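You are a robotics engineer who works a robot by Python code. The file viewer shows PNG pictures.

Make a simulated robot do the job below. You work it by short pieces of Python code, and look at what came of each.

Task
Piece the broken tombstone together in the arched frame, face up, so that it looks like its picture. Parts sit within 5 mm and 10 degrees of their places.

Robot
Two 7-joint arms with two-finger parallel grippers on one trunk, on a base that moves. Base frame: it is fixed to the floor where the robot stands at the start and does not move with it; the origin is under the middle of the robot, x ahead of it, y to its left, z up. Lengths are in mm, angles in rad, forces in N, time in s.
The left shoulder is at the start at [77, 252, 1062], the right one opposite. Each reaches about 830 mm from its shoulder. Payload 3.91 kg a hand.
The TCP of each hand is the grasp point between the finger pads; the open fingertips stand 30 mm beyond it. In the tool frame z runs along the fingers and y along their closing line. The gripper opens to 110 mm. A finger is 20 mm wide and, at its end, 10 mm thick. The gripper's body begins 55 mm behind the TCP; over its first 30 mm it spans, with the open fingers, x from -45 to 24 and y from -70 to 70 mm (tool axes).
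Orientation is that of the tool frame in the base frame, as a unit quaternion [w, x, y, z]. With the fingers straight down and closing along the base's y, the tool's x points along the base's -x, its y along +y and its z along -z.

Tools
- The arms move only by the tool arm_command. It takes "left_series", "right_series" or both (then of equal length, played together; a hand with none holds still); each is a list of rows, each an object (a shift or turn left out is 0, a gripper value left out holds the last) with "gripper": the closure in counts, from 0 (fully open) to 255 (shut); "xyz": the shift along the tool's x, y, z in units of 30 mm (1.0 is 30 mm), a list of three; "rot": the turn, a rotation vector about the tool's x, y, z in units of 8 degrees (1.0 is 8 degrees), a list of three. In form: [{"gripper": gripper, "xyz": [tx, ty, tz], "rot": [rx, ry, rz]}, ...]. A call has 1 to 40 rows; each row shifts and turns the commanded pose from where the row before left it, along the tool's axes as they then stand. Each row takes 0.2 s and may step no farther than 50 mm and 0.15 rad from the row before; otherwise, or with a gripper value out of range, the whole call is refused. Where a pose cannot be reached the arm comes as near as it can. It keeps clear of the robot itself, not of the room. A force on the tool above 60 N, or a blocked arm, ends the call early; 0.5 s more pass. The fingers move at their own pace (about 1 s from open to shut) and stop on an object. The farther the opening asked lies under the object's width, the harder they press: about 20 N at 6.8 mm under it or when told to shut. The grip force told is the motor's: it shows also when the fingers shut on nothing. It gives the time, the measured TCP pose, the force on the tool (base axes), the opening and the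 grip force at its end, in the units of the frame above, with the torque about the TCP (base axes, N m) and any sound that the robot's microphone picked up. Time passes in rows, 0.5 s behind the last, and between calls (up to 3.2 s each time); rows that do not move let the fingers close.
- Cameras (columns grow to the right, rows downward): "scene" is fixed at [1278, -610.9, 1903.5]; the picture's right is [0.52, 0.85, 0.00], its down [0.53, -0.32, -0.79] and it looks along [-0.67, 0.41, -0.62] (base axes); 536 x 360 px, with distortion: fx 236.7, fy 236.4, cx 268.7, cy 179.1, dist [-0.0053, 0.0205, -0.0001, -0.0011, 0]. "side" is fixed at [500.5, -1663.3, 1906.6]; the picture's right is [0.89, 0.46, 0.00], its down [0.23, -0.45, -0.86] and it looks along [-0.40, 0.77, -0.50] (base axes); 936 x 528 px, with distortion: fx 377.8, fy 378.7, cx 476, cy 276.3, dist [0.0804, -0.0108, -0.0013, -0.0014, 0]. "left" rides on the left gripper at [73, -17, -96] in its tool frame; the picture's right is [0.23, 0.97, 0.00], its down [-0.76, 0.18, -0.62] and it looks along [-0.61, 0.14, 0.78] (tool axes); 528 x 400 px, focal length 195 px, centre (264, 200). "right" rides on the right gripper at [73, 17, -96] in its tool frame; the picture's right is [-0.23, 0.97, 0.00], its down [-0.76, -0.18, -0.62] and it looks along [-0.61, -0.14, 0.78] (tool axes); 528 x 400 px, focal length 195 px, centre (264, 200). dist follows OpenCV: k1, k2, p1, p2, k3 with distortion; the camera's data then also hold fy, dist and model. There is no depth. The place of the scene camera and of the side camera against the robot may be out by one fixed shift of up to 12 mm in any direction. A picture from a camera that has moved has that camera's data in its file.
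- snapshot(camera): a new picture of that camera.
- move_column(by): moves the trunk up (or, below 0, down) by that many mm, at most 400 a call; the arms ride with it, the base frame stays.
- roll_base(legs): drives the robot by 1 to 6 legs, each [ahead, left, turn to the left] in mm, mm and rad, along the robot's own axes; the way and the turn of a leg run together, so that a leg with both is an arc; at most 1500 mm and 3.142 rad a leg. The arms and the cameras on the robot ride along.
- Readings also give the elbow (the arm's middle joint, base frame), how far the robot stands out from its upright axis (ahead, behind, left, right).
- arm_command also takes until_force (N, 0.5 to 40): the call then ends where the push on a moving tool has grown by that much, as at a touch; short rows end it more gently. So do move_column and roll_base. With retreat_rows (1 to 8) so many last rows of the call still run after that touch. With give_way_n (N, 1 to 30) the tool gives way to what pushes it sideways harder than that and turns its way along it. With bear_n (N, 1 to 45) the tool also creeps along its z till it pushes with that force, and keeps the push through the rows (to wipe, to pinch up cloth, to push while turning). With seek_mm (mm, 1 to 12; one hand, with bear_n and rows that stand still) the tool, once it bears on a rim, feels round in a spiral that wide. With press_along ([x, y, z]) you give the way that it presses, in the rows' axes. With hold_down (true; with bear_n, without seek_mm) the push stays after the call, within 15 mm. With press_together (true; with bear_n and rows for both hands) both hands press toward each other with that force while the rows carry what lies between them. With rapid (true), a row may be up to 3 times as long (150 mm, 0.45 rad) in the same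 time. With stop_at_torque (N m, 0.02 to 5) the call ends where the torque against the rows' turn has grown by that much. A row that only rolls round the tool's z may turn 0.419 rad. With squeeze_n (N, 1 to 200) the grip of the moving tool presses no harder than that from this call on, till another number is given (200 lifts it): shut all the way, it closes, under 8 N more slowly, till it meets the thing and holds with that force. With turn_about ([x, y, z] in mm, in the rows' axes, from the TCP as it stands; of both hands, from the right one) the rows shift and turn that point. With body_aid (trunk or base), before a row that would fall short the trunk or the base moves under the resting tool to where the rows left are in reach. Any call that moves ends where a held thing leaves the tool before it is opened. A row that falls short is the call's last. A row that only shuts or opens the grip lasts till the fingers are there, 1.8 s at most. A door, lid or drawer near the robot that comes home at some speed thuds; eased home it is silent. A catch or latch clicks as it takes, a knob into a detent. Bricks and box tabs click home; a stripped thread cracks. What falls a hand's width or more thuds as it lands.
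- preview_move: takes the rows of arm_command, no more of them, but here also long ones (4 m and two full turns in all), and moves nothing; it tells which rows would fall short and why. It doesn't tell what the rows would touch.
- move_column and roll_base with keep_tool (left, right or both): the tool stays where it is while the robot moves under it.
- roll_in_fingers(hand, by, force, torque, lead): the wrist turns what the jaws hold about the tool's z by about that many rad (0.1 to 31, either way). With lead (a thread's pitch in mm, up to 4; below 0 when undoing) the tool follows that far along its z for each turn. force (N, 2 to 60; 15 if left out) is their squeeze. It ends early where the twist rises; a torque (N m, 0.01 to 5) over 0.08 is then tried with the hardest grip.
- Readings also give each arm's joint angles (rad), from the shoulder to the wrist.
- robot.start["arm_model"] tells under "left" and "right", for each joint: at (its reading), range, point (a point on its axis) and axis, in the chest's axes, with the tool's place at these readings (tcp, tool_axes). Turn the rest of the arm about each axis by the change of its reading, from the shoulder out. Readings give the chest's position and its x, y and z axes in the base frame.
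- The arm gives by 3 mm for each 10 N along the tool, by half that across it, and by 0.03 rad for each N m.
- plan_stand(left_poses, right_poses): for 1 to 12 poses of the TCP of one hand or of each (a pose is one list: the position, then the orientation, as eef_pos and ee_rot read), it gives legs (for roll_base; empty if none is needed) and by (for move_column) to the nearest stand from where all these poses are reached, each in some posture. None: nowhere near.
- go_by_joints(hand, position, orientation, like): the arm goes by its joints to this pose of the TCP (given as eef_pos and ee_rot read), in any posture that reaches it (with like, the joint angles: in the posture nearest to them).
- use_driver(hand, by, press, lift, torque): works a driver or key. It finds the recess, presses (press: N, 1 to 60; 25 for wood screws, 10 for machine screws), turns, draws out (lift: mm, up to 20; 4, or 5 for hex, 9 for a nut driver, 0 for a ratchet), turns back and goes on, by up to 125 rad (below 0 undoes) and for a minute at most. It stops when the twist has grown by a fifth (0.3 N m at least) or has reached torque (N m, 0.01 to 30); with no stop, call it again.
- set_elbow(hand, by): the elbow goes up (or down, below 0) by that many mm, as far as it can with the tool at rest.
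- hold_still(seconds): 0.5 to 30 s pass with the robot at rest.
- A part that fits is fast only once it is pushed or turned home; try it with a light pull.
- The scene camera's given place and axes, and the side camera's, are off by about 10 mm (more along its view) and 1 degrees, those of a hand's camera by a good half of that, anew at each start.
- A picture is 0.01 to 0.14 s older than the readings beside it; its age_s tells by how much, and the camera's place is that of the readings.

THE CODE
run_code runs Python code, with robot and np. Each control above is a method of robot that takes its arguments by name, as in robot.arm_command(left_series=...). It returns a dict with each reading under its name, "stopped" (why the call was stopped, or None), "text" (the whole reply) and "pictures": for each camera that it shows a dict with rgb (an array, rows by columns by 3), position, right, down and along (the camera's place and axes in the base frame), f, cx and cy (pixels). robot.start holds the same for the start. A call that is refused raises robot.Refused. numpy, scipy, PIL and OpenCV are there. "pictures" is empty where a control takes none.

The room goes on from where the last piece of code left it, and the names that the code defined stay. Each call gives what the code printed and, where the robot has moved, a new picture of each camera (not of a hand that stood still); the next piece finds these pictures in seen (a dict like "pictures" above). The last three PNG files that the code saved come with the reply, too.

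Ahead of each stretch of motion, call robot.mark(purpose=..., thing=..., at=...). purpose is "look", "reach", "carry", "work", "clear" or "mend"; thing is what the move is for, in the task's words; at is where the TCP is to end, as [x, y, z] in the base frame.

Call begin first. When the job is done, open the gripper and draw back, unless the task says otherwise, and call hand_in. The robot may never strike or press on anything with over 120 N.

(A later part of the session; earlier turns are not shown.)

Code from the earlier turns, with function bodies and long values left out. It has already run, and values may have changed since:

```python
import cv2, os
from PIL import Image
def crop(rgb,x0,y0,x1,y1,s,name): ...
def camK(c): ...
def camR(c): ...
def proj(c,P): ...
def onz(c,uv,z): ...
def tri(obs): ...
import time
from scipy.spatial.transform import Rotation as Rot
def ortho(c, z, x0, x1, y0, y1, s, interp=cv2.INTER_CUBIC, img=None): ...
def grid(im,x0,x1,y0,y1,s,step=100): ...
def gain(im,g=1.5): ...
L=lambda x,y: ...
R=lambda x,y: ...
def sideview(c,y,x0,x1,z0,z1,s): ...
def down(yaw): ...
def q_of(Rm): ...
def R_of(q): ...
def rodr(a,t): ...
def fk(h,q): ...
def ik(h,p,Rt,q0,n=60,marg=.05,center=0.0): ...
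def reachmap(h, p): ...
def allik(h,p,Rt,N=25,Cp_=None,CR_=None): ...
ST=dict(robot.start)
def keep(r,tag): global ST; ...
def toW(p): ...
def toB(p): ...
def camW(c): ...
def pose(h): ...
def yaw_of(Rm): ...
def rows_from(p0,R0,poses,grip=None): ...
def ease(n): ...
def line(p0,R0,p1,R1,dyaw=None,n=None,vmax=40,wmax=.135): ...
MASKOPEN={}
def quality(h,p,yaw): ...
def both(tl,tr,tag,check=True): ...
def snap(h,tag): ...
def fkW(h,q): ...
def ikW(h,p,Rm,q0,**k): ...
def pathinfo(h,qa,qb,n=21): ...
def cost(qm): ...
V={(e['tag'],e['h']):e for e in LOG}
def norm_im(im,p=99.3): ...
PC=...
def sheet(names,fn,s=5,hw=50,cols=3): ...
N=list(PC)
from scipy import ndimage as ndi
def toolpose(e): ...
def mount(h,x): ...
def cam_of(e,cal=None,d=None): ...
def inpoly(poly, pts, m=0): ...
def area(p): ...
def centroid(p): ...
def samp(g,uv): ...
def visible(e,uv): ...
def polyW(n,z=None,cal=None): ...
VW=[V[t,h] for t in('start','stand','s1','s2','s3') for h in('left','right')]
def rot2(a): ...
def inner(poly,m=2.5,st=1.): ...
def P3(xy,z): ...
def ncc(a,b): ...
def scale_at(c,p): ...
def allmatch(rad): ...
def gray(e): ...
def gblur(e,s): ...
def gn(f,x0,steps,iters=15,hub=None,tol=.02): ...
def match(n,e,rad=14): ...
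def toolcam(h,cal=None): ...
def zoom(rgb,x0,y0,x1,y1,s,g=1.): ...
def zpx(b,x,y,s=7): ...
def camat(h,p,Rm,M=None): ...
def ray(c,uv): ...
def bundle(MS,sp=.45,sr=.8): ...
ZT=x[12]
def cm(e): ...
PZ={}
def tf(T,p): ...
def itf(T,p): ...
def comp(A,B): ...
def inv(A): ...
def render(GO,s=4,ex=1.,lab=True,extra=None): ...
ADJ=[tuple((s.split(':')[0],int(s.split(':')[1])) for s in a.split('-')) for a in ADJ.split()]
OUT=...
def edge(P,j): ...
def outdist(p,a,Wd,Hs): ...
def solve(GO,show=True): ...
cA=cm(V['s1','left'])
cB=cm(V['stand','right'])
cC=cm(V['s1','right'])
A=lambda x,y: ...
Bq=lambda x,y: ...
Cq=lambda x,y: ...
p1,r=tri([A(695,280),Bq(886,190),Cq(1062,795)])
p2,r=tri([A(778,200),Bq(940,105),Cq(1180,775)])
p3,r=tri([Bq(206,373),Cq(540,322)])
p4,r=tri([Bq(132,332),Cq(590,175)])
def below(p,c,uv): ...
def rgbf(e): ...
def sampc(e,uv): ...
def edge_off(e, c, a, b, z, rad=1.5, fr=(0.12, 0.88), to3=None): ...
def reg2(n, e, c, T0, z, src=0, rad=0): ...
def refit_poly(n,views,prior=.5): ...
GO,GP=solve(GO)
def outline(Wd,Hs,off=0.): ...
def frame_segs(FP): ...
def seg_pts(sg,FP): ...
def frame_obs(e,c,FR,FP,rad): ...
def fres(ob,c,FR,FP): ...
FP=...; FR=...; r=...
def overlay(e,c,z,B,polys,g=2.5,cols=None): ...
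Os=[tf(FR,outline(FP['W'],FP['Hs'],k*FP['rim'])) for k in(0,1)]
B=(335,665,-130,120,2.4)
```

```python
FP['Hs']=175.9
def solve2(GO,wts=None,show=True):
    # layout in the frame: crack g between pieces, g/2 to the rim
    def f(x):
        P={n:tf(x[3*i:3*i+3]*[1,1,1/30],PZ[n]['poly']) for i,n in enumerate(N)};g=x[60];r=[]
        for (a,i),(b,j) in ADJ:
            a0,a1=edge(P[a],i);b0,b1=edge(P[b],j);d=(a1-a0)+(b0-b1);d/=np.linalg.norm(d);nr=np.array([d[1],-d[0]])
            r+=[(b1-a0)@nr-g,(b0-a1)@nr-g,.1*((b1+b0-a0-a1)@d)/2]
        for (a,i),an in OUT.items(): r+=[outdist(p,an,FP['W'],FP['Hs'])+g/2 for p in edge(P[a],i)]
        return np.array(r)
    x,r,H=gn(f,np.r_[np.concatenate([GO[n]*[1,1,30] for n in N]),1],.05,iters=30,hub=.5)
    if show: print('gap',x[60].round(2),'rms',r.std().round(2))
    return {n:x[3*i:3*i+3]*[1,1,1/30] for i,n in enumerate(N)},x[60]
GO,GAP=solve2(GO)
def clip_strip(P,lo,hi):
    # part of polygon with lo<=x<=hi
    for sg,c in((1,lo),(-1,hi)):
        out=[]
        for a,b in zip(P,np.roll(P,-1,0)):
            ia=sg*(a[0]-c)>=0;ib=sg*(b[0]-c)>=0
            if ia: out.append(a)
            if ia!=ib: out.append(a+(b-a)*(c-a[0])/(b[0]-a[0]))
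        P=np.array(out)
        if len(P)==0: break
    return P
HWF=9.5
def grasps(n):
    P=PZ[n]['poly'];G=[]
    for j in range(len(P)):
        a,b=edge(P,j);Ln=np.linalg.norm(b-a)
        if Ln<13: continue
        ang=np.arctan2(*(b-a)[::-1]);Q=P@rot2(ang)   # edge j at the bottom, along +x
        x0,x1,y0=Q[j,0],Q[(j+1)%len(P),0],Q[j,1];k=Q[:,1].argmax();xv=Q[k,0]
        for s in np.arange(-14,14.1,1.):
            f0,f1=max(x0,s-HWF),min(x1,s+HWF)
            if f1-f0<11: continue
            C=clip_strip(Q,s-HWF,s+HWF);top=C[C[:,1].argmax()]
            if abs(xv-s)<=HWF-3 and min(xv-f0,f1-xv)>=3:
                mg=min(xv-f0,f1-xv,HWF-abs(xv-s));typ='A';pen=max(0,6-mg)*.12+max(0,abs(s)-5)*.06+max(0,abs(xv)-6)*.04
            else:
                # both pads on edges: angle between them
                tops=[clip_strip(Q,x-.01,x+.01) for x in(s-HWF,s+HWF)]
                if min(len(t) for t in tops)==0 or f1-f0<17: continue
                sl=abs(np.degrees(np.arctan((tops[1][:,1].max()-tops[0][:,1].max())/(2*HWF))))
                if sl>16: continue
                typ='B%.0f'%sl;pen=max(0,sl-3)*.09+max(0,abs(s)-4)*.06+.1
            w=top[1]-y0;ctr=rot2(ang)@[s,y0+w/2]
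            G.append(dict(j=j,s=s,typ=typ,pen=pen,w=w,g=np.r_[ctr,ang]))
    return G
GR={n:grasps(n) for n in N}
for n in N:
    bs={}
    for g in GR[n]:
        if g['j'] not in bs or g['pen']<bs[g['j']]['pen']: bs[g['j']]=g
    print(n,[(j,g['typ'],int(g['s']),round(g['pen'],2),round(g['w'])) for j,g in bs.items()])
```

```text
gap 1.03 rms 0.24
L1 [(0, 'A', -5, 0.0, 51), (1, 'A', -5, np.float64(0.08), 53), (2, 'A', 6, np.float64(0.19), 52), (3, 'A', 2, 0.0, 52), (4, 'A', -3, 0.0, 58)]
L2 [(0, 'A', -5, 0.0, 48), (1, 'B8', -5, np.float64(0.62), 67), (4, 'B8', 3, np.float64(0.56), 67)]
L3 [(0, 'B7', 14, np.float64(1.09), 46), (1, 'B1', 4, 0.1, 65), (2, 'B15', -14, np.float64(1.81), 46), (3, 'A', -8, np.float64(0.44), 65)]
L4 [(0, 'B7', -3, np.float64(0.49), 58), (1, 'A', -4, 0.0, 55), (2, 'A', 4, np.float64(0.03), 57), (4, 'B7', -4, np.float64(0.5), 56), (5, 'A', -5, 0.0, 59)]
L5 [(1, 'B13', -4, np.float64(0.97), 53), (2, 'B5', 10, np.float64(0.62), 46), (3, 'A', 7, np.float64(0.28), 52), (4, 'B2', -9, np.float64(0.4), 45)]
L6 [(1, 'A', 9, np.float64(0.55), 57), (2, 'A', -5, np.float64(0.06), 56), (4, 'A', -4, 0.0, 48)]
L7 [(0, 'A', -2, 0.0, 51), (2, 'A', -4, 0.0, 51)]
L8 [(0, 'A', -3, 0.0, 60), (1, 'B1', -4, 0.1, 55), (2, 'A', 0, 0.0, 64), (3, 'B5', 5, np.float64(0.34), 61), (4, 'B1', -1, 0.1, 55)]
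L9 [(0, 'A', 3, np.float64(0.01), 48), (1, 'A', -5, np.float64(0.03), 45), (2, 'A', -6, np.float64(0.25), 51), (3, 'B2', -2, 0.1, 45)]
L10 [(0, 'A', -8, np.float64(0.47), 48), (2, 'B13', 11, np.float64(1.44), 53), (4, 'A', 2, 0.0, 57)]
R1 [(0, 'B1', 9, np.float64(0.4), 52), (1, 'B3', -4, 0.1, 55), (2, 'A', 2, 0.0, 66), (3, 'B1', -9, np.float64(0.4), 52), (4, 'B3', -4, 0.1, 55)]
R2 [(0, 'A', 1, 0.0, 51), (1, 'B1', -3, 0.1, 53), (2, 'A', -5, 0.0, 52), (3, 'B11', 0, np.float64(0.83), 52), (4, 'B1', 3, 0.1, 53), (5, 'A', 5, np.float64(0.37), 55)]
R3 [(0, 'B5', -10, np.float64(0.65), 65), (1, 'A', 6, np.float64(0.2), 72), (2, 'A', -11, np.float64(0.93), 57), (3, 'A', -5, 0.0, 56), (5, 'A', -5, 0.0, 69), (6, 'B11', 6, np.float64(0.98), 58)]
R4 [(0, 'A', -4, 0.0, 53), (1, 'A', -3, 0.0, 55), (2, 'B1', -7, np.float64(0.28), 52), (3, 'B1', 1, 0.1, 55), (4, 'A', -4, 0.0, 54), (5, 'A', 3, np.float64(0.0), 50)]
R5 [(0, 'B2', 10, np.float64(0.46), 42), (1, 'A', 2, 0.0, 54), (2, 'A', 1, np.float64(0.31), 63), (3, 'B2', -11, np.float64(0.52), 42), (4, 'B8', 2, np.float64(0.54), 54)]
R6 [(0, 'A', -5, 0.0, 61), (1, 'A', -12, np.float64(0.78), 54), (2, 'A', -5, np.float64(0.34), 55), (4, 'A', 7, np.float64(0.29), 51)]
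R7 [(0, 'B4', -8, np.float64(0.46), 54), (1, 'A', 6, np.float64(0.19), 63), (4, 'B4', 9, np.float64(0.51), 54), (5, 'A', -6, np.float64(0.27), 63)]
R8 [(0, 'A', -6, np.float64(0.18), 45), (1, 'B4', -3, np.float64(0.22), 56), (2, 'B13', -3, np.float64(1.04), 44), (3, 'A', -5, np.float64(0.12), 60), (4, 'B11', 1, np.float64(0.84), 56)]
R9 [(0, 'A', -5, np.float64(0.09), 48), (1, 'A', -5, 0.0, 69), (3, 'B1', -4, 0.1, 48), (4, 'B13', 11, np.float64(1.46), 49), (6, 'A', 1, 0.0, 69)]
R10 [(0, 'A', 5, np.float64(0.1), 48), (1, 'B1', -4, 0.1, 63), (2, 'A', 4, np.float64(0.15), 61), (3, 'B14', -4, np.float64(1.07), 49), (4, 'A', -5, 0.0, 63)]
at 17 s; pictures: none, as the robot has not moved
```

```python
def normals(P):
    E=np.roll(P,-1,0)-P;return np.c_[E[:,1],-E[:,0]]/np.linalg.norm(E,axis=1)[:,None]
def sep(A,B_):
    # separating distance of two convex polygons (below 0: overlap)
    s=-1e9
    for P,Q in((A,B_),(B_,A)):
        Nn=normals(P);s=max(s,((Q@Nn.T).min(0)-(P*Nn).sum(1)).max())
    return s
def fingers(g,w,op,T=None):
    out=[]
    for sg in(1,-1):
        F=np.array([[-10,w/2-1],[10,w/2-1],[10,w/2+op+10],[-10,w/2+op+10]])*sg
        out.append(tf(g if T is None else comp(T,g),F))
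    return out
FOUT=tf(FR,outline(FP['W'],FP['Hs'],FP['rim']))
CLEATS=[np.array([[475,-5+y],[510,-5+y],[510,5+y],[475,5+y]],float) for y in(113,-125)]
for n in N:
    for g in GR[n]:
        F=fingers(g['g'],g['w'],6,PZ[n]['at'])
        g['pick']={m for m in N if m!=n and np.linalg.norm(PZ[m]['at'][:2]-PZ[n]['at'][:2])<140 and min(sep(f,tf(PZ[m]['at'],PZ[m]['poly'])) for f in F)<3}
        g['fr']=min(sep(f,FOUT) for f in F)<3
        F=fingers(g['g'],g['w'],4,GO[n])
        g['block']={m for m in N if m!=n and np.linalg.norm(GO[m][:2]-GO[n][:2])<110 and min(sep(f,tf(GO[m],PZ[m]['poly'])) for f in F)<1.5}
NB={n:{} for n in N}
for (a,i),(b,j) in ADJ:
    NB[a][b]=normals(tf(GO[a],PZ[a]['poly']))[i];NB[b][a]=normals(tf(GO[b],PZ[b]['poly']))[j]
WALL={n:[normals(tf(GO[n],PZ[n]['poly']))[i] for (m,i) in OUT if m==n] for n in N}
DIRS=np.c_[np.cos(np.radians(np.arange(0,360,3))),np.sin(np.radians(np.arange(0,360,3)))]
from functools import lru_cache
def gain_of(n,S):
    Nn=[v for m,v in NB[n].items() if m in S]+WALL[n]
    if not Nn: return 1.,DIRS[0]
    v=(-DIRS@np.array(Nn).T).min(1);return v.max(),DIRS[v.argmax()]
def step_cost(n,S,wdrop=.8):
    gn_,d=gain_of(n,S);best=(9,None,None)
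    for g in GR[n]:
        if g['fr'] or (g['pick']-S): continue
        dr=bool(g['block']&S);c=g['pen']+wdrop*dr
        if c<best[0]: best=(c,g,dr)
    return best[0]+3*max(0,.45-max(gn_,-.1))+(.6 if best[2] and gn_<.2 else 0),best[1],best[2],gn_
def search(S0,width=1500):
    beam={frozenset(S0):(0,[])};memo={}
    REL={n:frozenset(set(NB[n])|set().union(*[g['pick']|g['block'] for g in GR[n]])) for n in N}
    for k in range(20-len(S0)):
        nb={}
        for S,(c,o) in beam.items():
            for n in S^frozenset(N):
                key=(n,S&REL[n])
                if key not in memo: memo[key]=step_cost(n,S)[0]
                S2=S|{n};c2=c+memo[key]
                if S2 not in nb or c2<nb[S2][0]: nb[S2]=(c2,o+[n])
        beam=dict(sorted(nb.items(),key=lambda t:t[1][0])[:width])
    return list(beam.values())[0]
def rsearch(width=2500,last=None):
    beam={frozenset(N):(0,[])};memo={}
    REL={n:frozenset(set(NB[n])|set().union(*[g['pick']|g['block'] for g in GR[n]])) for n in N}
    for k in range(20):
        nb={}
        for S,(c,o) in beam.items():
            for n in (S if k or last is None else [last]):
                S2=S-{n};key=(n,S2&REL[n])
                if key not in memo: memo[key]=step_cost(n,S2)[0]
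                c2=c+memo[key]
                if S2 not in nb or c2<nb[S2][0]: nb[S2]=(c2,[n]+o)
        beam=dict(sorted(nb.items(),key=lambda t:t[1][0])[:width])
    return list(beam.values())[0]
def show_order(o):
    S=set()
    for n in o:
        c,g,dr,gn_=step_cost(n,S);print(n,'cost %.2f'%c,'drop' if dr else 'seat','gain %.2f'%gn_,g['typ'],g['j'],g['s'],'pen %.2f'%g['pen'],[m for m in NB[n] if m in S]);S.add(n)
t0=time.time()
for last in('L9','R5','R1','L7','R4'):
    c,o=rsearch(1200,last);print(last,round(c,2),o,round(time.time()-t0))
    if last=='L9': show_order(o)
```

```text
L9 19.68 ['R6', 'R7', 'R9', 'R3', 'L3', 'L7', 'L4', 'R10', 'R8', 'L2', 'L8', 'L1', 'R5', 'R4', 'R2', 'L10', 'L6', 'L5', 'R1', 'L9'] 1
R6 cost 0.00 seat gain 0.96 A 0 -5.0 pen 0.00 []
R7 cost 0.46 seat gain 0.47 B4 0 -8.0 pen 0.46 ['R6']
R9 cost 0.31 seat gain 0.38 A 0 -5.0 pen 0.09 ['R7']
R3 cost 0.37 seat gain 0.44 A 3 2.0 pen 0.35 ['R9']
L3 cost 0.90 drop gain 0.63 B1 1 4.0 pen 0.10 ['R3']
L7 cost 0.80 drop gain 0.73 A 0 -2.0 pen 0.00 ['L3', 'R3']
L4 cost 0.00 seat gain 0.74 A 1 -4.0 pen 0.00 ['L3']
R10 cost 0.00 seat gain 0.71 A 4 -5.0 pen 0.00 []
R8 cost 0.18 seat gain 0.60 A 0 -6.0 pen 0.18 ['R10']
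L2 cost 0.00 seat gain 0.69 A 0 -5.0 pen 0.00 ['R10']
L8 cost 1.65 seat gain -0.68 A 2 0.0 pen 0.00 ['L4', 'L2']
L1 cost 1.53 drop gain 0.21 A 0 -5.0 pen 0.00 ['L4', 'L2', 'L8']
R5 cost 0.80 drop gain 0.87 A 1 2.0 pen 0.00 ['L4', 'L1']
R4 cost 0.00 seat gain 0.49 A 1 -3.0 pen 0.00 ['R5', 'R8']
R2 cost 3.05 drop gain -0.77 A 0 1.0 pen 0.00 ['R5', 'R4', 'R8', 'R10', 'L2', 'L1']
L10 cost 1.39 drop gain 0.25 A 4 2.0 pen 0.00 ['R4', 'R8']
L6 cost 1.04 drop gain 0.37 A 4 -4.0 pen 0.00 ['R6', 'L10']
L5 cost 1.08 drop gain 0.70 A 3 7.0 pen 0.28 ['L6', 'R4']
R1 cost 3.05 drop gain -0.80 A 2 2.0 pen 0.00 ['R7', 'R9', 'L6', 'L5', 'L7', 'R3']
L9 cost 3.06 drop gain -0.55 A 0 3.0 pen 0.01 ['L5', 'L7', 'R4', 'R5']
R5 20.78 ['R6', 'R7', 'R9', 'L10', 'L6', 'R1', 'L5', 'L7', 'L9', 'R4', 'R8', 'R10', 'L3', 'R3', 'L2', 'L4', 'L8', 'L1', 'R2', 'R5'] 1
R1 19.18 ['R6', 'R7', 'R9', 'R3', 'L3', 'L7', 'R10', 'R8', 'L10', 'L6', 'L5', 'L9', 'L2', 'R2', 'R5', 'L1', 'R4', 'L8', 'L4', 'R1'] 2
L7 19.97 ['R6', 'R7', 'R9', 'R3', 'L3', 'R10', 'R8', 'L2', 'L4', 'L8', 'L1', 'R5', 'R4', 'R2', 'L10', 'L6', 'L5', 'L9', 'R1', 'L7'] 3
R4 19.01 ['R6', 'R7', 'R9', 'R10', 'R8', 'L10', 'L6', 'R1', 'L5', 'L2', 'R2', 'L7', 'L3', 'L9', 'R5', 'L1', 'R3', 'L8', 'L4', 'R4'] 4
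at 17 s; pictures: none, as the robot has not moved
```

```python
def step_cost(n,S,wdrop=.8):
    gn_,d=gain_of(n,S);best=(9,None,None)
    for g in GR[n]:
        if g['fr'] or (g['pick']-S): continue
        dr=bool(g['block']&S);c=1.5*g['pen']+wdrop*dr
        if c<best[0]: best=(c,g,dr)
    return best[0]+(0 if len(S)==19 else 4*max(0,.5-max(gn_,0))+(6 if gn_<.15 else 0)),best[1],best[2],gn_
def rsearch(width=2500,last=None):
    beam={frozenset(N)-{last}:(step_cost(last,frozenset(N)-{last})[0],[last])};memo={}
    REL={n:frozenset(set(NB[n])|set().union(*[g['pick']|g['block'] for g in GR[n]])) for n in N}
    for k in range(19):
        nb={}
        for S,(c,o) in beam.items():
            for n in S:
                S2=S-{n};key=(n,S2&REL[n])
                if key not in memo: memo[key]=step_cost(n,S2)[0]
                c2=c+memo[key]
                if S2 not in nb or c2<nb[S2][0]: nb[S2]=(c2,[n]+o)
        beam=dict(sorted(nb.items(),key=lambda t:t[1][0])[:width])
    return list(beam.values())[0]
RES={}
for last in N:
    RES[last]=rsearch(4000,last);print(last,round(RES[last][0],2),' '.join(RES[last][1]))
for last in sorted(RES,key=lambda k:RES[k][0])[:2]: show_order(RES[last][1]);print()
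```

```text
L1 33.32 L3 R10 R8 L2 R2 L4 L8 R5 R4 L9 L7 R3 L10 R9 R7 R6 L6 L5 R1 L1
L2 28.76 R10 R8 R2 L8 L1 L4 R5 L3 R4 L9 L7 R3 L10 R9 R7 R6 L6 L5 R1 L2
L3 33.72 R6 R7 R9 R10 R8 L2 R2 L1 L8 L4 R5 R4 L10 L6 L5 L9 R3 L7 R1 L3
L4 32.98 L3 R10 R8 L10 L2 R2 R4 L9 L7 R3 R5 R9 R7 R6 L6 L5 L1 R1 L8 L4
L5 34.45 L8 L2 L4 L1 R5 L3 R3 R9 R7 R6 R1 L6 L7 L9 L10 R4 R8 R10 R2 L5
L6 32.31 R10 L8 L4 L1 L3 R3 R9 R7 R6 R1 L7 R2 L2 R5 L9 L5 R4 L10 R8 L6
L7 33.55 R10 R8 L2 R2 L1 L8 L4 R5 L3 R3 R4 L10 R9 R7 R6 L6 L5 R1 L9 L7
L8 28.58 R10 R8 L2 R2 L1 L4 R5 L3 R4 L9 L7 R3 L10 R9 R7 R6 L6 L5 R1 L8
L9 32.95 R10 R8 L2 R2 L1 L8 L4 R5 L3 R4 L10 R3 L7 R9 R7 R6 L6 L5 R1 L9
L10 34.49 R10 R8 L2 R2 L1 L8 L4 R5 R4 L3 L9 L7 R3 R9 R7 R6 L6 L5 R1 L10
R1 28.0 R10 R8 L2 R2 L1 L8 L4 R5 L3 R4 L10 L9 L7 R3 R9 R7 R6 L6 L5 R1
R2 28.8 L8 L4 L3 R3 R9 R7 R6 R1 L6 L7 L5 L9 R5 L1 L2 L10 R4 R8 R10 R2
R3 33.09 R6 R10 R8 L2 R2 L1 L8 L4 R5 L3 R7 R4 L10 L6 L5 L9 L7 R9 R1 R3
R4 32.53 L10 R8 L8 L2 R2 L1 L4 L3 R3 R9 R7 R6 R1 L7 R10 R5 L9 L5 L6 R4
R5 33.79 L8 L2 L4 L1 L3 R3 R9 R7 R6 R1 L7 L6 L5 L9 L10 R4 R8 R2 R10 R5
R6 33.55 R10 R8 L2 R2 L1 L8 L4 R5 R4 L10 L3 L6 L5 L9 L7 R3 R9 R7 R1 R6
R7 34.33 R10 R8 L2 R2 L1 L8 L4 R5 R4 L10 L3 R6 L6 L5 L9 L7 R3 R9 R1 R7
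R8 29.86 L8 L4 L3 R3 R9 R7 R6 R1 L6 L7 L5 L9 R5 L1 L2 L10 R4 R2 R10 R8
R9 34.41 R6 R7 R10 R8 L2 R2 L1 L8 L4 R5 R4 L10 L6 L5 L9 L3 L7 R3 R1 R9
R10 28.67 R8 L8 L2 R2 L1 L4 R5 L3 R4 L9 L7 R3 L10 R9 R7 R6 L6 L5 R1 R10
R10 cost 0.00 seat gain 0.71 A 4 -5.0 pen 0.00 []
R8 cost 0.27 seat gain 0.60 A 0 -6.0 pen 0.18 ['R10']
L2 cost 0.00 seat gain 0.69 A 0 -5.0 pen 0.00 ['R10']
R2 cost 1.45 drop gain 0.34 A 0 1.0 pen 0.00 ['R8', 'R10', 'L2']
L1 cost 0.80 drop gain 0.86 A 0 -5.0 pen 0.00 ['R2', 'L2']
L8 cost 8.15 seat gain -0.34 B1 1 -4.0 pen 0.10 ['L1', 'L2']
L4 cost 1.71 drop gain 0.27 A 1 -4.0 pen 0.00 ['L1', 'L8']
R5 cost 1.11 drop gain 0.42 A 1 2.0 pen 0.00 ['L4', 'R2', 'L1']
L3 cost 0.95 drop gain 0.63 B1 1 4.0 pen 0.10 ['L4']
R4 cost 0.82 drop gain 0.49 A 0 -4.0 pen 0.00 ['R5', 'R8', 'R2']
L10 cost 1.79 drop gain 0.25 A 4 2.0 pen 0.00 ['R4', 'R8']
L9 cost 0.81 drop gain 0.83 A 0 3.0 pen 0.01 ['R4', 'R5']
L7 cost 1.05 drop gain 0.44 A 0 -2.0 pen 0.00 ['L9', 'L3']
R3 cost 1.94 drop gain 0.21 A 5 -5.0 pen 0.00 ['L7', 'L3']
R9 cost 0.44 seat gain 0.42 A 0 -5.0 pen 0.09 ['R3']
R7 cost 0.75 seat gain 0.48 B4 0 -8.0 pen 0.46 ['R9']
R6 cost 1.24 drop gain 0.39 A 0 -5.0 pen 0.00 ['R7']
L6 cost 1.32 drop gain 0.37 A 4 -4.0 pen 0.00 ['R6', 'L10']
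L5 cost 2.60 drop gain 0.16 A 3 7.0 pen 0.28 ['L6', 'R4', 'L9']
R1 cost 0.80 drop gain -0.80 A 2 2.0 pen 0.00 ['R7', 'R9', 'L6', 'L5', 'L7', 'R3']

R10 cost 0.00 seat gain 0.71 A 4 -5.0 pen 0.00 []
R8 cost 0.27 seat gain 0.60 A 0 -6.0 pen 0.18 ['R10']
L2 cost 0.00 seat gain 0.69 A 0 -5.0 pen 0.00 ['R10']
R2 cost 1.45 drop gain 0.34 A 0 1.0 pen 0.00 ['R8', 'R10', 'L2']
L1 cost 0.80 drop gain 0.86 A 0 -5.0 pen 0.00 ['R2', 'L2']
L4 cost 1.64 seat gain 0.27 B7 0 1.0 pen 0.49 ['L1']
R5 cost 1.11 drop gain 0.42 A 1 2.0 pen 0.00 ['L4', 'R2', 'L1']
L3 cost 0.95 drop gain 0.63 B1 1 4.0 pen 0.10 ['L4']
R4 cost 0.82 drop gain 0.49 A 0 -4.0 pen 0.00 ['R5', 'R8', 'R2']
L9 cost 0.81 drop gain 0.83 A 0 3.0 pen 0.01 ['R4', 'R5']
L7 cost 1.05 drop gain 0.44 A 0 -2.0 pen 0.00 ['L9', 'L3']
R3 cost 1.94 drop gain 0.21 A 5 -5.0 pen 0.00 ['L7', 'L3']
L10 cost 1.79 drop gain 0.25 A 4 2.0 pen 0.00 ['R4', 'R8']
R9 cost 0.44 seat gain 0.42 A 0 -5.0 pen 0.09 ['R3']
R7 cost 0.75 seat gain 0.48 B4 0 -8.0 pen 0.46 ['R9']
R6 cost 1.24 drop gain 0.39 A 0 -5.0 pen 0.00 ['R7']
L6 cost 1.32 drop gain 0.37 A 4 -4.0 pen 0.00 ['R6', 'L10']
L5 cost 2.60 drop gain 0.16 A 3 7.0 pen 0.28 ['L6', 'R4', 'L9']
R1 cost 8.80 drop gain -0.80 A 2 2.0 pen 0.00 ['R7', 'R9', 'L6', 'L5', 'L7', 'R3']
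L8 cost 0.80 drop gain -0.70 A 0 -3.0 pen 0.00 ['L4', 'L1', 'L2']
at 17 s; pictures: none, as the robot has not moved
```

```python
def step_cost(n,S,wdrop=.8):
    gn_,d=gain_of(n,S);best=(9,None,None)
    for g in GR[n]:
        if g['fr'] or (g['pick']-S): continue
        dr=bool(g['block']&S);c=1.5*g['pen']+wdrop*dr
        if c<best[0]: best=(c,g,dr)
    return best[0]+(0 if len(S)==19 else 3.5*max(0,.45-gn_)+(5 if gn_<-.12 else 0)),best[1],best[2],gn_
RES={}
for last in N:
    RES[last]=rsearch(6000,last)
for last in sorted(RES,key=lambda k:RES[k][0])[:8]: print(last,round(RES[last][0],2),' '.join(RES[last][1]))
for last in sorted(RES,key=lambda k:RES[k][0])[:2]: show_order(RES[last][1]);print()
```

```text
R1 18.99 R10 R8 L2 L8 R2 L1 L4 L3 R3 R5 L7 L9 R9 R4 L10 R7 R6 L6 L5 R1
L6 19.62 R10 R8 L2 R2 L8 L1 L4 L3 R5 R3 R9 R7 R6 R1 L7 L9 R4 L5 L10 L6
L4 19.78 R6 R7 R9 R10 R8 L2 R2 L10 L6 L8 R4 L5 R1 L1 R3 R5 L9 L7 L3 L4
L3 20.0 R6 R7 R9 R10 R8 L2 L8 R2 L1 L4 R5 R4 L10 L6 L5 R1 L9 R3 L7 L3
L7 21.14 R10 R8 L2 L8 R2 L1 L4 L3 R5 R4 L10 R3 R9 R7 R6 L6 R1 L5 L9 L7
L5 21.18 R10 R8 L2 L8 R2 L1 L4 L3 R5 R4 L10 R3 R9 R7 R6 L6 R1 L7 L9 L5
L9 21.44 R10 R8 L2 R2 L8 L1 L4 L3 R5 R4 L10 R3 R9 R7 R6 L6 R1 L5 L7 L9
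R5 22.38 R10 R8 L2 R2 L8 L1 L4 L10 R4 L3 R3 R9 R7 R6 L6 R1 L5 L7 L9 R5
R10 cost 0.00 seat gain 0.71 A 4 -5.0 pen 0.00 []
R8 cost 0.27 seat gain 0.60 A 0 -6.0 pen 0.18 ['R10']
L2 cost 0.00 seat gain 0.69 A 0 -5.0 pen 0.00 ['R10']
L8 cost 1.44 seat gain 0.04 A 2 0.0 pen 0.00 ['L2']
R2 cost 1.19 drop gain 0.34 A 0 1.0 pen 0.00 ['R8', 'R10', 'L2']
L1 cost 1.29 drop gain 0.31 A 0 -5.0 pen 0.00 ['R2', 'L2', 'L8']
L4 cost 1.42 drop gain 0.27 A 1 -4.0 pen 0.00 ['L1', 'L8']
L3 cost 0.95 drop gain 0.63 B1 1 4.0 pen 0.10 ['L4']
R3 cost 0.52 seat gain 0.51 A 3 2.0 pen 0.35 ['L3']
R5 cost 0.89 drop gain 0.42 A 1 2.0 pen 0.00 ['L4', 'R2', 'L1']
L7 cost 0.80 drop gain 0.73 A 0 -2.0 pen 0.00 ['L3', 'R3']
L9 cost 0.81 drop gain 0.51 A 0 3.0 pen 0.01 ['L7', 'R5']
R9 cost 0.22 seat gain 0.42 A 0 -5.0 pen 0.09 ['R3']
R4 cost 1.85 drop gain 0.15 A 0 -4.0 pen 0.00 ['L9', 'R5', 'R8', 'R2']
L10 cost 1.49 drop gain 0.25 A 4 2.0 pen 0.00 ['R4', 'R8']
R7 cost 0.69 seat gain 0.48 B4 0 -8.0 pen 0.46 ['R9']
R6 cost 1.01 drop gain 0.39 A 0 -5.0 pen 0.00 ['R7']
L6 cost 1.08 drop gain 0.37 A 4 -4.0 pen 0.00 ['R6', 'L10']
L5 cost 2.25 drop gain 0.16 A 3 7.0 pen 0.28 ['L6', 'R4', 'L9']
R1 cost 0.80 drop gain -0.80 A 2 2.0 pen 0.00 ['R7', 'R9', 'L6', 'L5', 'L7', 'R3']

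R10 cost 0.00 seat gain 0.71 A 4 -5.0 pen 0.00 []
R8 cost 0.27 seat gain 0.60 A 0 -6.0 pen 0.18 ['R10']
L2 cost 0.00 seat gain 0.69 A 0 -5.0 pen 0.00 ['R10']
R2 cost 1.19 drop gain 0.34 A 0 1.0 pen 0.00 ['R8', 'R10', 'L2']
L8 cost 1.44 seat gain 0.04 A 2 0.0 pen 0.00 ['L2']
L1 cost 1.29 drop gain 0.31 A 0 -5.0 pen 0.00 ['R2', 'L2', 'L8']
L4 cost 1.42 drop gain 0.27 A 1 -4.0 pen 0.00 ['L1', 'L8']
L3 cost 0.95 drop gain 0.63 B1 1 4.0 pen 0.10 ['L4']
R5 cost 0.89 drop gain 0.42 A 1 2.0 pen 0.00 ['L4', 'R2', 'L1']
R3 cost 0.52 seat gain 0.51 A 3 2.0 pen 0.35 ['L3']
R9 cost 0.22 seat gain 0.42 A 0 -5.0 pen 0.09 ['R3']
R7 cost 0.69 seat gain 0.48 B4 0 -8.0 pen 0.46 ['R9']
R6 cost 1.01 drop gain 0.39 A 0 -5.0 pen 0.00 ['R7']
R1 cost 0.90 drop gain 0.42 A 2 2.0 pen 0.00 ['R7', 'R9', 'R3']
L7 cost 1.44 drop gain 0.27 A 0 -2.0 pen 0.00 ['R1', 'L3', 'R3']
L9 cost 0.81 drop gain 0.51 A 0 3.0 pen 0.01 ['L7', 'R5']
R4 cost 1.85 drop gain 0.15 A 0 -4.0 pen 0.00 ['L9', 'R5', 'R8', 'R2']
L5 cost 2.42 drop gain 0.11 A 3 7.0 pen 0.28 ['R1', 'R4', 'L9']
L10 cost 1.49 drop gain 0.25 A 4 2.0 pen 0.00 ['R4', 'R8']
L6 cost 0.80 drop gain -0.70 A 4 -4.0 pen 0.00 ['R6', 'R1', 'L5', 'L10']
at 17 s; pictures: none, as the robot has not moved
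```

```python
ORDER='R10 R8 L2 L8 R2 L1 L4 L3 R3 R5 L7 L9 R9 R4 L10 R7 R6 L6 L5 R1'.split()
TH=22.;ZF=815.2;ZP=ZF+TH
def T4(T,z):
    M=np.eye(4);M[:2,:2]=rot2(T[2]);M[:3,3]=[T[0],T[1],z];return M
def M4(p,Rm):
    M=np.eye(4);M[:3,:3]=Rm;M[:3,3]=p;return M
def ap(M,q,z=0.):
    q=np.atleast_2d(q)
    if q.shape[1]==2: q=P3(q,z)
    return q@M[:3,:3].T+M[:3,3]
def flat(M): return np.array([M[0,3],M[1,3],np.arctan2(M[1,0]-M[0,1],M[0,0]+M[1,1])])
def dM(x): return M4(x[:3],Rot.from_rotvec(np.asarray(x[3:6])/1000).as_matrix())
BODY={'left':[(0,300),(42,258),(68,232),(106,216),(470,262),(528,330),(528,400),(0,400)],'right':[(0,360),(38,335),(70,275),(100,264),(440,217),(482,234),(528,290),(528,400),(0,400)]}
def hull_fill(m,c,P):
    P=np.asarray(P,float)
    if ((P-c['position'])@c['along']).min()<5: return
    cv2.fillConvexPoly(m,cv2.convexHull(np.round(proj(c,P)).astype(np.int32)),1)
def gripmask(h,gap):
    m=np.zeros((400,528),np.uint8);cv2.fillPoly(m,[np.array(BODY[h],np.int32)],1);c=toolcam(h)
    for sg in(-1,1):
        for z0,t0,z1,t1,w in((30,10,10,12,10),(12,12,0,19,10.5),(0,19,-45,24,11),(-42,27,-56,27,15)):
            hull_fill(m,c,[[x,sg*(gap/2+y),z] for x in(-w,w) for z,t in((z0,t0),(z1,t1)) for y in(0,t)])
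    return m
def prism(n,M): return np.r_[ap(M,PZ[n]['poly']),ap(M,PZ[n]['poly'],-TH)]
def setmask(e,held=None):
    m=gripmask(e['h'],e['gap']);e['gmask']=cv2.dilate(m,np.ones((3,3),np.uint8))
    if held: hull_fill(m,toolcam(e['h']),prism(*held))
    e['mask']=cv2.dilate(m,np.ones((5,5),np.uint8))
SS=2.;HW=48;GX=(np.arange(int(2*HW*SS))+.5)/SS-HW;GQ=np.stack(np.meshgrid(GX,GX,indexing='ij'),-1).reshape(-1,2);NG=len(GX)
DISK=cv2.getStructuringElement(cv2.MORPH_ELLIPSE,(21,21))
def rect(n,e,c,M,mask='mask'):
    uv=proj(c,ap(M,GQ));ok=inpoly(PZ[n]['poly'],GQ,1.1)&(uv[:,0]>1)&(uv[:,0]<526)&(uv[:,1]>1)&(uv[:,1]<398)
    mk=e.get(mask,MASKOPEN[e['h']]);ok[ok]=mk[np.round(uv[ok,1]).astype(int),np.round(uv[ok,0]).astype(int)]==0
    I=cv2.remap(gray(e).astype(np.float32),uv[:,0].reshape(NG,NG).astype(np.float32),uv[:,1].reshape(NG,NG).astype(np.float32),cv2.INTER_CUBIC).astype(float)
    u0=proj(c,ap(M,[[0,0],[1,0],[0,1.]]));Jm=(u0[1:]-u0[0]).T
    return I,ok.reshape(NG,NG),np.linalg.inv(Jm.T@Jm)   # mm^2 per px^2
def mblur(I,ok,C):
    k=np.arange(-9,10)/SS;X=np.stack(np.meshgrid(k,k,indexing='ij'),-1);K=np.exp(-.5*np.einsum('...i,ij,...j',X,np.linalg.inv(C),X));K/=K.sum()
    return cv2.filter2D(I*ok,-1,K)/np.maximum(cv2.filter2D(ok*1.,-1,K),1e-3)
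def whiten(I,ok):
    D=cv2.dilate(np.where(ok,I,0),DISK);Wt=cv2.erode(np.where(ok,D,999),DISK)
    Wt=np.maximum(Wt,.45*np.percentile(I[ok],80));return np.where(ok,I/Wt,1)
def psd(C):
    w,U=np.linalg.eigh(C);return (U*np.maximum(w,0))@U.T
def srcM(s): return s[1] if np.ndim(s[1])==2 else T4(s[1],s[2])
def reg(n,e,c,M,rad=0,mask='mask',src=-1,rot=0,dbg=None,aff=False):
    s=PZ[n]['src'][src];I0,k0,C0=rect(n,s[0],cm(s[0]),srcM(s),'gmask');full=inpoly(PZ[n]['poly'],GQ,1.1).sum()
    M=M.copy()
    for it in range(5):
        if (M[:3,3]-c['position'])@c['along']<30: return None
        I1,k1,C1=rect(n,e,c,M,mask);k=k0&k1
        if k.sum()<.4*full or np.linalg.eigvalsh(C1).max()>9: return None
        wide=(it==0 and rad>0);b=(1. if wide else .3)*np.eye(2)
        A=whiten(mblur(I0,k,.35*psd(C1-C0)+b),k);B_=whiten(mblur(I1,k,.35*psd(C0-C1)+b),k)
        kk=cv2.erode(k.astype(np.uint8),np.ones((3,3),np.uint8))>0;Q=GQ[kk.ravel()];a=A[kk]
        if a.std()<.02: return None
        if wide:
            Qs=Q[::9];As=a[::9];Bw=np.where(k1,whiten(mblur(I1,k1,b),k1),1);best=(-2,)
            for th in np.radians(np.arange(-rot,rot+.1,2.)):
                for x in np.arange(-rad,rad+.1,1.):
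                    for y in np.arange(-rad,rad+.1,1.):
                        q=(tf([x,y,th],Qs)+HW)*SS-.5;v=ncc(As,ndi.map_coordinates(Bw,q.T,order=1,mode='nearest'))
                        if v>best[0]: best=(v,x,y,th)
            M=M@T4(best[1:],0);continue
        bb=B_[kk];gx,gy=np.gradient((A+B_)/2,1/SS);gx=gx[kk];gy=gy[kk];D=Q/25
        Jm=np.c_[gx,gy,-gx*D[:,1]+gy*D[:,0],gx*D[:,0]+gy*D[:,1],gx*D[:,0]-gy*D[:,1],gx*D[:,1]+gy*D[:,0],-(a-a.mean()),np.ones(len(a))]
        w=np.ones(len(a));Pr=np.diag([0,0,0,.3,.3 if aff else 30,.3 if aff else 30,0,0])
        for j in range(4):
            H=Jm.T@(Jm*w[:,None]);x=np.linalg.solve(H+Pr+1e-9*np.eye(8),Jm.T@(w*(a-bb)));r=a-bb-Jm@x;w=1/(1+(r/.07)**2)
        Sm=np.array([[1+(x[3]+x[4])/25,(x[5]-x[2])/25],[(x[5]+x[2])/25,1+(x[3]-x[4])/25]]);Wm=np.eye(4);Wm[:2,:2]=Sm;Wm[:2,3]=x[:2]
        M=M@Wm
        if np.abs(x[:6]).max()<.03: break
    if dbg is not None: dbg.append(np.hstack([A,B_,np.where(k,.5+(A-B_),0)]))
    g2=(gx*gx+gy*gy)*w;ctr=(Q*g2[:,None]).sum(0)/g2.sum();sp=np.sqrt((((Q-ctr)**2).sum(1)*g2).sum()/g2.sum())
    K=ctr+sp*np.array([[1,0],[-1,0],[0,1],[0,-1.]]);cov=np.linalg.inv(H+Pr+1e-9*np.eye(8))*np.mean(w*r*r)*25
    return dict(n=n,K=K,uv=proj(c,ap(M,K)),ncc=ncc(a,bb),fr=k.sum()/full,sd=float(np.sqrt(np.linalg.eigvalsh(cov[:2,:2]).max())),res=float(np.sqrt(np.linalg.eigvalsh(C1).max())))
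for e in VW: setmask(e)
# where each piece lies: planar pose, top height
WH={n:dict(T=PZ[n]['at'].copy(),z=ZT,st='board') for n in N}
def localize(e,names=None,rad=0,frame=True,sig=None,show=True,free=(),frad=1.6,occl=True):
    c=cam_of(e);ob=[]
    for n in (names if names is not None else N):
        if WH[n]['st']=='held': continue
        o=reg(n,e,c,T4(WH[n]['T'],WH[n]['z']),rad=rad if n in free else 0,rot=4 if n in free else 0)
        if o and o['ncc']>.7 and o['res']<2.6: ob.append(o)
    d=np.zeros(6);fo=[];xs=np.zeros((len(ob),3));dF=np.zeros(3)
    for rnd in range(2):
        c=cam_of(e,d=d)
        if frame:
            m0=e['mask'];m=m0.copy()
            for n in N:
                if WH[n]['st']!='held': hull_fill(m,c,prism(n,T4(WH[n]['T'],WH[n]['z'])))
            e['mask']=m;fo=frame_obs(e,c,FR,FP,frad);e['mask']=m0
        def f(x):
            c=cam_of(e,d=x[:6]);r=[x[:6]/[.5,.5,.5,.9,.9,.9]]
            for i,o in enumerate(ob):
                n=o['n'];dx=x[6+3*i:9+3*i];T=WH[n]['T']+dx*[1,1,1/25]
                r.append((onz(c,o['uv'],WH[n]['z'])[:,:2]-tf(T,o['K'])).ravel()/(.08+.12*o['res']+2*o['sd']))
                r.append(dx/(5 if n in free else (sig or .25)))
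            if fo: r.append(fres(fo,c,FR,FP)/[1.3*o[2] for o in fo])
            return np.concatenate(r)
        x,r,H=gn(f,np.r_[d,xs.ravel()],.05,iters=8,hub=1.2);d=x[:6];xs=x[6:].reshape(-1,3)
        if not frame: break
    e['d']=d;c=cm(e);out={}
    for o in ob:
        n=o['n'];p=onz(c,o['uv'],WH[n]['z'])[:,:2];K=o['K'];a=K-K.mean(0);b=p-p.mean(0)
        th=np.arctan2((a[:,0]*b[:,1]-a[:,1]*b[:,0]).sum(),(a*b).sum());T=np.r_[p.mean(0)-rot2(th)@K.mean(0),th]
        T[2]=WH[n]['T'][2]+(T[2]-WH[n]['T'][2]+np.pi)%(2*np.pi)-np.pi
        out[n]=dict(T=T,scale=np.sqrt((b*b).sum()/(a*a).sum()),**{k:o[k] for k in('ncc','sd','res','fr')})
    if show:
        fr_=fres(fo,c,FR,FP)
        print('cam d',d.round(2),'frame edges',len(fo),'rms %.2f'%(np.sqrt(np.mean(fr_**2)) if fo else 0))
        print('  '+' | '.join('%s %+.1f %+.1f %+.1f° s%.3f q%.2f'%(n,*(o['T']-WH[n]['T'])[:2],np.degrees(o['T'][2]-WH[n]['T'][2]),o['scale'],o['ncc']) for n,o in out.items()))
    e['loc']=out;e['fo']=fo
    return out
t0=time.time()
for k in(('s2','right'),('s3','right'),('s1','left'),('stand','left')):
    e=dict(V[k]);print(k,e['d'].round(2));localize(e)
print(time.time()-t0)
Image.fromarray(np.hstack([np.where(V['s3',h]['gmask'][...,None]>0,gain(V['s3',h]['c']['rgb'],2)//2+np.uint8([90,0,0]),gain(V['s3',h]['c']['rgb'],2)) for h in('left','right')])).save('a.png')
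```

```text
('s2', 'right') [ 0.49  0.74 -0.59  0.23 -0.01 -0.62]
cam d [ 0.47  0.73 -0.56  0.24 -0.06 -0.29] frame edges 0 rms 0.00
  R2 -0.0 -0.1 +0.0° s1.000 q1.00 | R4 -0.1 -0.0 +0.0° s0.998 q0.99 | R5 -0.0 -0.0 +0.0° s1.000 q1.00 | R6 -0.0 +0.0 +0.0° s1.000 q1.00 | R7 -0.1 +0.0 +0.2° s1.002 q0.97 | R8 -0.0 +0.0 +0.0° s1.000 q1.00 | R10 +0.1 -0.1 +0.1° s1.001 q0.96
('s3', 'right') [ 0.06  0.26  0.16  0.06 -0.1  -0.21]
cam d [ 0.06  0.23  0.1   0.07 -0.02 -0.05] frame edges 0 rms 0.00
  R7 +0.0 -0.0 +0.0° s1.000 q1.00 | R9 -0.0 -0.0 +0.0° s1.000 q1.00 | R10 -0.0 -0.0 +0.0° s1.000 q1.00
('s1', 'left') [ 0.52 -0.59  0.82 -0.3  -0.35 -0.81]
cam d [ 0.56 -0.58  0.75  0.03 -0.12 -0.2 ] frame edges 10 rms 0.32
  L1 -0.1 -0.0 +0.0° s1.000 q1.00 | L2 -0.0 -0.0 +0.0° s1.000 q1.00 | L3 +0.0 -0.0 +0.0° s1.000 q1.00 | L5 -0.1 +0.0 -0.0° s0.995 q0.99 | L6 -0.0 +0.1 +0.0° s0.999 q1.00
('stand', 'left') [-0.27 -0.47 -0.16 -0.09  0.34  0.2 ]
cam d [-0.27 -0.43 -0.08  0.02  0.3   0.08] frame edges 13 rms 0.24
  L1 +0.1 +0.1 +0.0° s0.999 q0.99 | L2 +0.0 +0.1 -0.0° s1.001 q0.98 | L3 -0.1 +0.0 -0.1° s0.999 q0.98 | L5 +0.0 +0.1 -0.0° s0.993 q0.99 | L6 +0.0 -0.0 +0.1° s1.003 q0.99
7.470001697540283
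at 17 s; pictures: a.png
```

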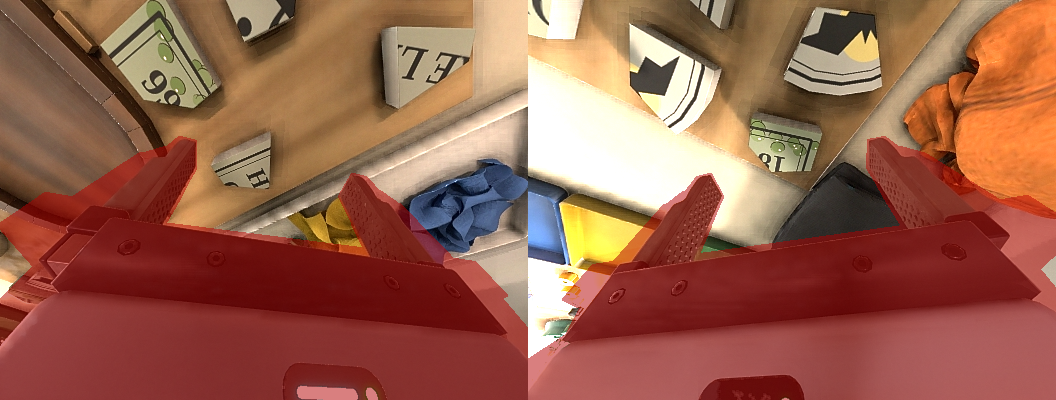

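```python
from scipy.optimize import linprog
def contacts():
    P={n:tf(GO[n],PZ[n]['poly']) for n in N};C=[]
    for (a,i),(b,j) in ADJ:
        a0,a1=edge(P[a],i);b0,b1=edge(P[b],j);d=(a1-a0)+(b0-b1);d/=np.linalg.norm(d);nr=np.array([d[1],-d[0]])
        for p,q in((a0,b1),(a1,b0)): C.append((a,b,(p+q)/2,nr,GAP+.5*np.clip((q-p)@nr-GAP,-.4,.4)))
    for (a,i),an in OUT.items():
        for p in edge(P[a],i): C.append((a,None,p,np.array([np.cos(np.radians(an)),np.sin(np.radians(an))]),GAP/2+.5*np.clip(-outdist(p,an,FP['W'],FP['Hs'])-GAP/2,-.4,.4)))
    return C
def wrap(a): return (a+np.pi)%(2*np.pi)-np.pi
def dev(n,T=None):
    d=comp(inv(FR),WH[n]['T'] if T is None else T)-GO[n];d[2]=wrap(d[2]);return d
def plan(show=False,gmin=.5,dmax=2.4,omax=2.5,order=None):
    U=[n for n in (order or ORDER) if WH[n]['st']!='placed'];C=contacts();ix={n:i*12 for i,n in enumerate(U)};nv=12*len(U)+len(C)
    # per piece: dx+,dx-,dy+,dy-,th+,th-,ox+,ox-,oy+,oy-,c1,c2
    A=[];b=[];cost=np.zeros(nv);bd=[]
    for n in U:
        i=ix[n];cost[i:i+4]=.05;cost[i+4:i+6]=.35;cost[i+6:i+10]=.12;cost[i+10]=-4;cost[i+11]=-1
        bd+=[(0,dmax)]*4+[(0,.4)]*2+[(0,omax)]*4+[(-3,1.3),(0,.9)]
    bd+=[(0,None)]*len(C);cost[12*len(U):]=8
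    rank=lambda n:-1 if n is None or n not in ix else ix[n]
    for k,(a,bb,p,nr,g0) in enumerate(C):
        row=np.zeros(nv);g=g0
        for n,sg in((a,-1),(bb,1)):
            if n is None: continue
            r=p-GO[n][:2];j=np.array([nr[0],nr[1],(-r[1]*nr[0]+r[0]*nr[1])/25])*sg
            if n in ix: row[ix[n]:ix[n]+6]=np.repeat(j,2)*[1,-1,1,-1,1,-1]
            else: g+=j@(dev(n)*[1,1,25])
        if max(rank(a),rank(bb))<0: continue
        r1=-row.copy();r1[12*len(U)+k]=-1;A.append(r1);b.append(g-(gmin if bb else gmin*.6))
        n,sg=(a,-1) if rank(a)>rank(bb) else (bb,1)
        r2=-row.copy();r2[ix[n]+6:ix[n]+10]=-sg*np.repeat(nr,2)*[1,-1,1,-1];r2[ix[n]+10:ix[n]+12]=1;A.append(r2);b.append(g)
    o=linprog(cost,A_ub=np.array(A),b_ub=b,bounds=bd,method='highs');x=o.x;out={}
    for n in U:
        v=x[ix[n]:ix[n]+12];d=(v[0:6:2]-v[1:6:2])*[1,1,1/25];off=v[6:10:2]-v[7:10:2]
        out[n]=dict(T=comp(FR,GO[n]+d),d=d,off=rot2(FR[2])@off,c=v[10]+v[11])
        if show: print(n,'shift',d[:2].round(1),'%.1f°'%np.degrees(d[2]),'entry',off.round(1),'clear %.2f'%out[n]['c'])
    if show: print('squeeze',x[12*len(U):].max().round(2))
    return out
PL=plan(True)
```

```text
R10 shift [-0.2  0.2] -0.0° entry [ 1.9 -1.9] clear 2.20
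R8 shift [-0.8  0.4] 0.0° entry [ 2.2 -1.9] clear 2.20
L2 shift [-0.3  0.6] -0.0° entry [ 1.9 -1.7] clear 2.20
L8 shift [-0.1 -0.2] -0.1° entry [2.5 0.8] clear 1.08
R2 shift [-0.1  0.9] 0.0° entry [ 2.5 -2.1] clear 2.00
L1 shift [-0.4  1.3] 0.0° entry [ 2.5 -1.6] clear 2.09
L4 shift [ 0.  -0.1] 0.1° entry [2.5 1.9] clear 2.20
L3 shift [-0.5 -0.3] 0.0° entry [2.  1.9] clear 2.20
R3 shift [ 0.  -0.1] -0.1° entry [0.3 2.5] clear 2.20
R5 shift [-0.4 -0.2] -0.2° entry [2.5 1.3] clear 2.20
L7 shift [ 0.  -0.9] -0.2° entry [-0.9  2.1] clear 2.20
L9 shift [-0.4 -1.7] 0.0° entry [1.  2.5] clear 2.17
R9 shift [ 0.  -0.2] 0.0° entry [-1.1  2.5] clear 1.85
R4 shift [ 0.  -0.7] 0.1° entry [1.4 1.4] clear 2.20
L10 shift [-1.1  0. ] 0.0° entry [ 2.5 -1. ] clear 1.30
R7 shift [0.  0.1] 0.1° entry [-2.5  0.5] clear 1.95
R6 shift [-0.3  0. ] 0.1° entry [-2.5 -1. ] clear 1.96
L6 shift [-0.7  0.2] 0.0° entry [ 0.  -2.5] clear 2.20
L5 shift [-0.2  0.3] -0.1° entry [ 2.5 -2.5] clear 2.20
R1 shift [-0.1  0.1] -0.1° entry [0. 0.] clear 1.14
squeeze 0.0
at 17 s; pictures: none, as the robot has not moved
```

```python
HAND=lambda n:'left' if n[0]=='L' else 'right'
GD=8.0   # how deep the fingertips reach down a piece's side
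QN={'left':[2.1,.3,-1.45,1.5,1.55,-1.65,1.0],'right':[2.15,.6,-1.48,1.5,-1.6,1.66,-1.6]}
def q7_at(h,p,yaw):
    q,ok=ikW(h,p,down(-1.55),np.r_[QN[h][:6],0.],marg=.02)
    return (q[6]+(yaw+1.55)*(1 if h=='left' else -1)),ok,q
def cur_yaw(h):
    p,Rm=pose(h);y=yaw_of(Rm);q7=ST[h+'_joint angles'][6]
    return min((y+2*np.pi*k for k in(-1,0,1)),key=lambda v:abs(q7_at(h,p,v)[0]-q7))
def choose(n,y0=None,g=None):
    S={m for m in N if WH[m]['st']=='placed'} if y0 is None else set(ORDER[:ORDER.index(n)]);h=HAND(n)
    if g is None: c,g,dr,gn_=step_cost(n,S)
    else: dr=bool(g['block']&S)
    a=comp(WH[n]['T'],g['g']);b=comp(PL[n]['T'],g['g']);dl=wrap(b[2]-a[2]);y0=cur_yaw(h) if y0 is None else y0;opts=[]
    for k in range(-4,5):
        y=wrap(a[2])+k*np.pi
        qa,oa,_=q7_at(h,[*a[:2],ZT+30-GD],y);qb,ob,_=q7_at(h,[*b[:2],ZP+30-GD],y+dl)
        if max(abs(qa),abs(qb))<2.85: opts.append((abs(y-y0)+.3*max(abs(qa),abs(qb)),y,qa,qb,oa and ob))
    _,y,qa,qb,ok=min(opts)
    return dict(n=n,h=h,g=g,drop=dr,p=np.r_[a[:2],ZT+30-GD],yaw=y,dl=dl,q7=(round(qa,2),round(qb,2)),ok=ok,pb=b[:2])
ys={h:cur_yaw(h) for h in('left','right')};polys=[];cols=[]
for n in ORDER:
    k=choose(n,ys[HAND(n)]);ys[k['h']]=k['yaw']+k['dl']
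    print(n,k['p'].round(),'yaw %.2f -> %.2f'%(k['yaw'],k['yaw']+k['dl']),k['q7'],k['ok'],k['pb'].round(),'w %.0f'%k['g']['w'],'drop' if k['drop'] else 'seat')
    polys+=fingers(k['g']['g'],k['g']['w'],6,WH[n]['T'])+[tf(WH[n]['T'],PZ[n]['poly'])];cols+=[(255,0,0)]*2+[(0,255,255)]
Image.fromarray(overlay(V['stand','right'],cm(V['stand','right']),ZT,(280,730,-390,390,1.7),polys,1.6,cols)).save('a.png')
Image.fromarray(np.hstack([overlay(V[t,'right'],cm(V[t,'right']),z,(560,760,-390,-100,2.4),polys,1.6,cols) for t,z in(('s3',823),('s2',823))])).save('b.png')
```

```text
R10 [ 651. -326.  853.] yaw -1.24 -> 0.01 (np.float64(-1.46), np.float64(-1.41)) True [388.  58.] w 63 seat
R8 [ 656. -164.  853.] yaw -2.52 -> -3.14 (np.float64(0.07), np.float64(1.57)) True [438.  67.] w 45 seat
L2 [354. 232. 853.] yaw -2.35 -> -1.56 (np.float64(-0.97), np.float64(0.17)) True [387.  -2.] w 48 seat
L8 [543. 159. 853.] yaw -2.30 -> -0.65 (np.float64(-1.24), np.float64(1.09)) True [386. -78.] w 64 seat
R2 [ 351. -324.  853.] yaw -2.18 -> -3.36 (np.float64(0.08), np.float64(1.86)) True [420.  22.] w 51 drop
L1 [352. 308. 853.] yaw 0.32 -> 1.02 (np.float64(1.42), np.float64(2.63)) True [425. -29.] w 51 drop
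L4 [449. 314. 853.] yaw -1.68 -> -0.01 (np.float64(-0.75), np.float64(1.55)) True [445. -73.] w 55 drop
L3 [354. 153. 853.] yaw -1.02 -> -1.72 (np.float64(0.59), np.float64(-0.39)) True [507. -87.] w 65 drop
R3 [ 453. -163.  853.] yaw -3.68 -> -2.76 (np.float64(1.85), np.float64(0.73)) True [566. -65.] w 56 seat
R5 [ 450. -324.  853.] yaw -1.82 -> -3.33 (np.float64(-0.42), np.float64(1.69)) True [456. -18.] w 54 drop
L7 [553. 231. 853.] yaw -2.32 -> -2.57 (np.float64(-1.41), np.float64(-1.27)) True [522. -50.] w 51 drop
L9 [650. 306. 853.] yaw -2.17 -> -1.45 (np.float64(-1.68), np.float64(-0.08)) True [501. -17.] w 48 drop
R9 [ 654. -239.  853.] yaw -2.70 -> -1.92 (np.float64(0.15), np.float64(-0.24)) True [607. -23.] w 48 seat
R4 [ 452. -240.  853.] yaw -1.83 -> -2.30 (np.float64(-0.18), np.float64(0.63)) True [473.  35.] w 53 drop
L10 [643. 151. 853.] yaw -0.56 -> -1.99 (np.float64(0.2), np.float64(-0.64)) True [485.  75.] w 57 drop
R7 [ 551. -313.  853.] yaw -1.51 -> -0.83 (np.float64(-0.9), np.float64(-1.29)) True [595.  33.] w 54 seat
R6 [ 547. -234.  853.] yaw -0.18 -> 0.72 (np.float64(-2.05), np.float64(-2.71)) True [559.  67.] w 61 drop
L6 [445. 147. 853.] yaw -0.82 -> -1.22 (np.float64(0.55), np.float64(0.02)) True [527.  49.] w 48 drop
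L5 [446. 240. 853.] yaw -1.93 -> -2.15 (np.float64(-0.78), np.float64(-0.86)) True [521.  24.] w 52 drop
R1 [ 353. -166.  853.] yaw -0.92 -> 0.07 (np.float64(-0.64), np.float64(-2.06)) True [561.  -6.] w 66 drop
at 17 s; pictures: a.png, b.png
```

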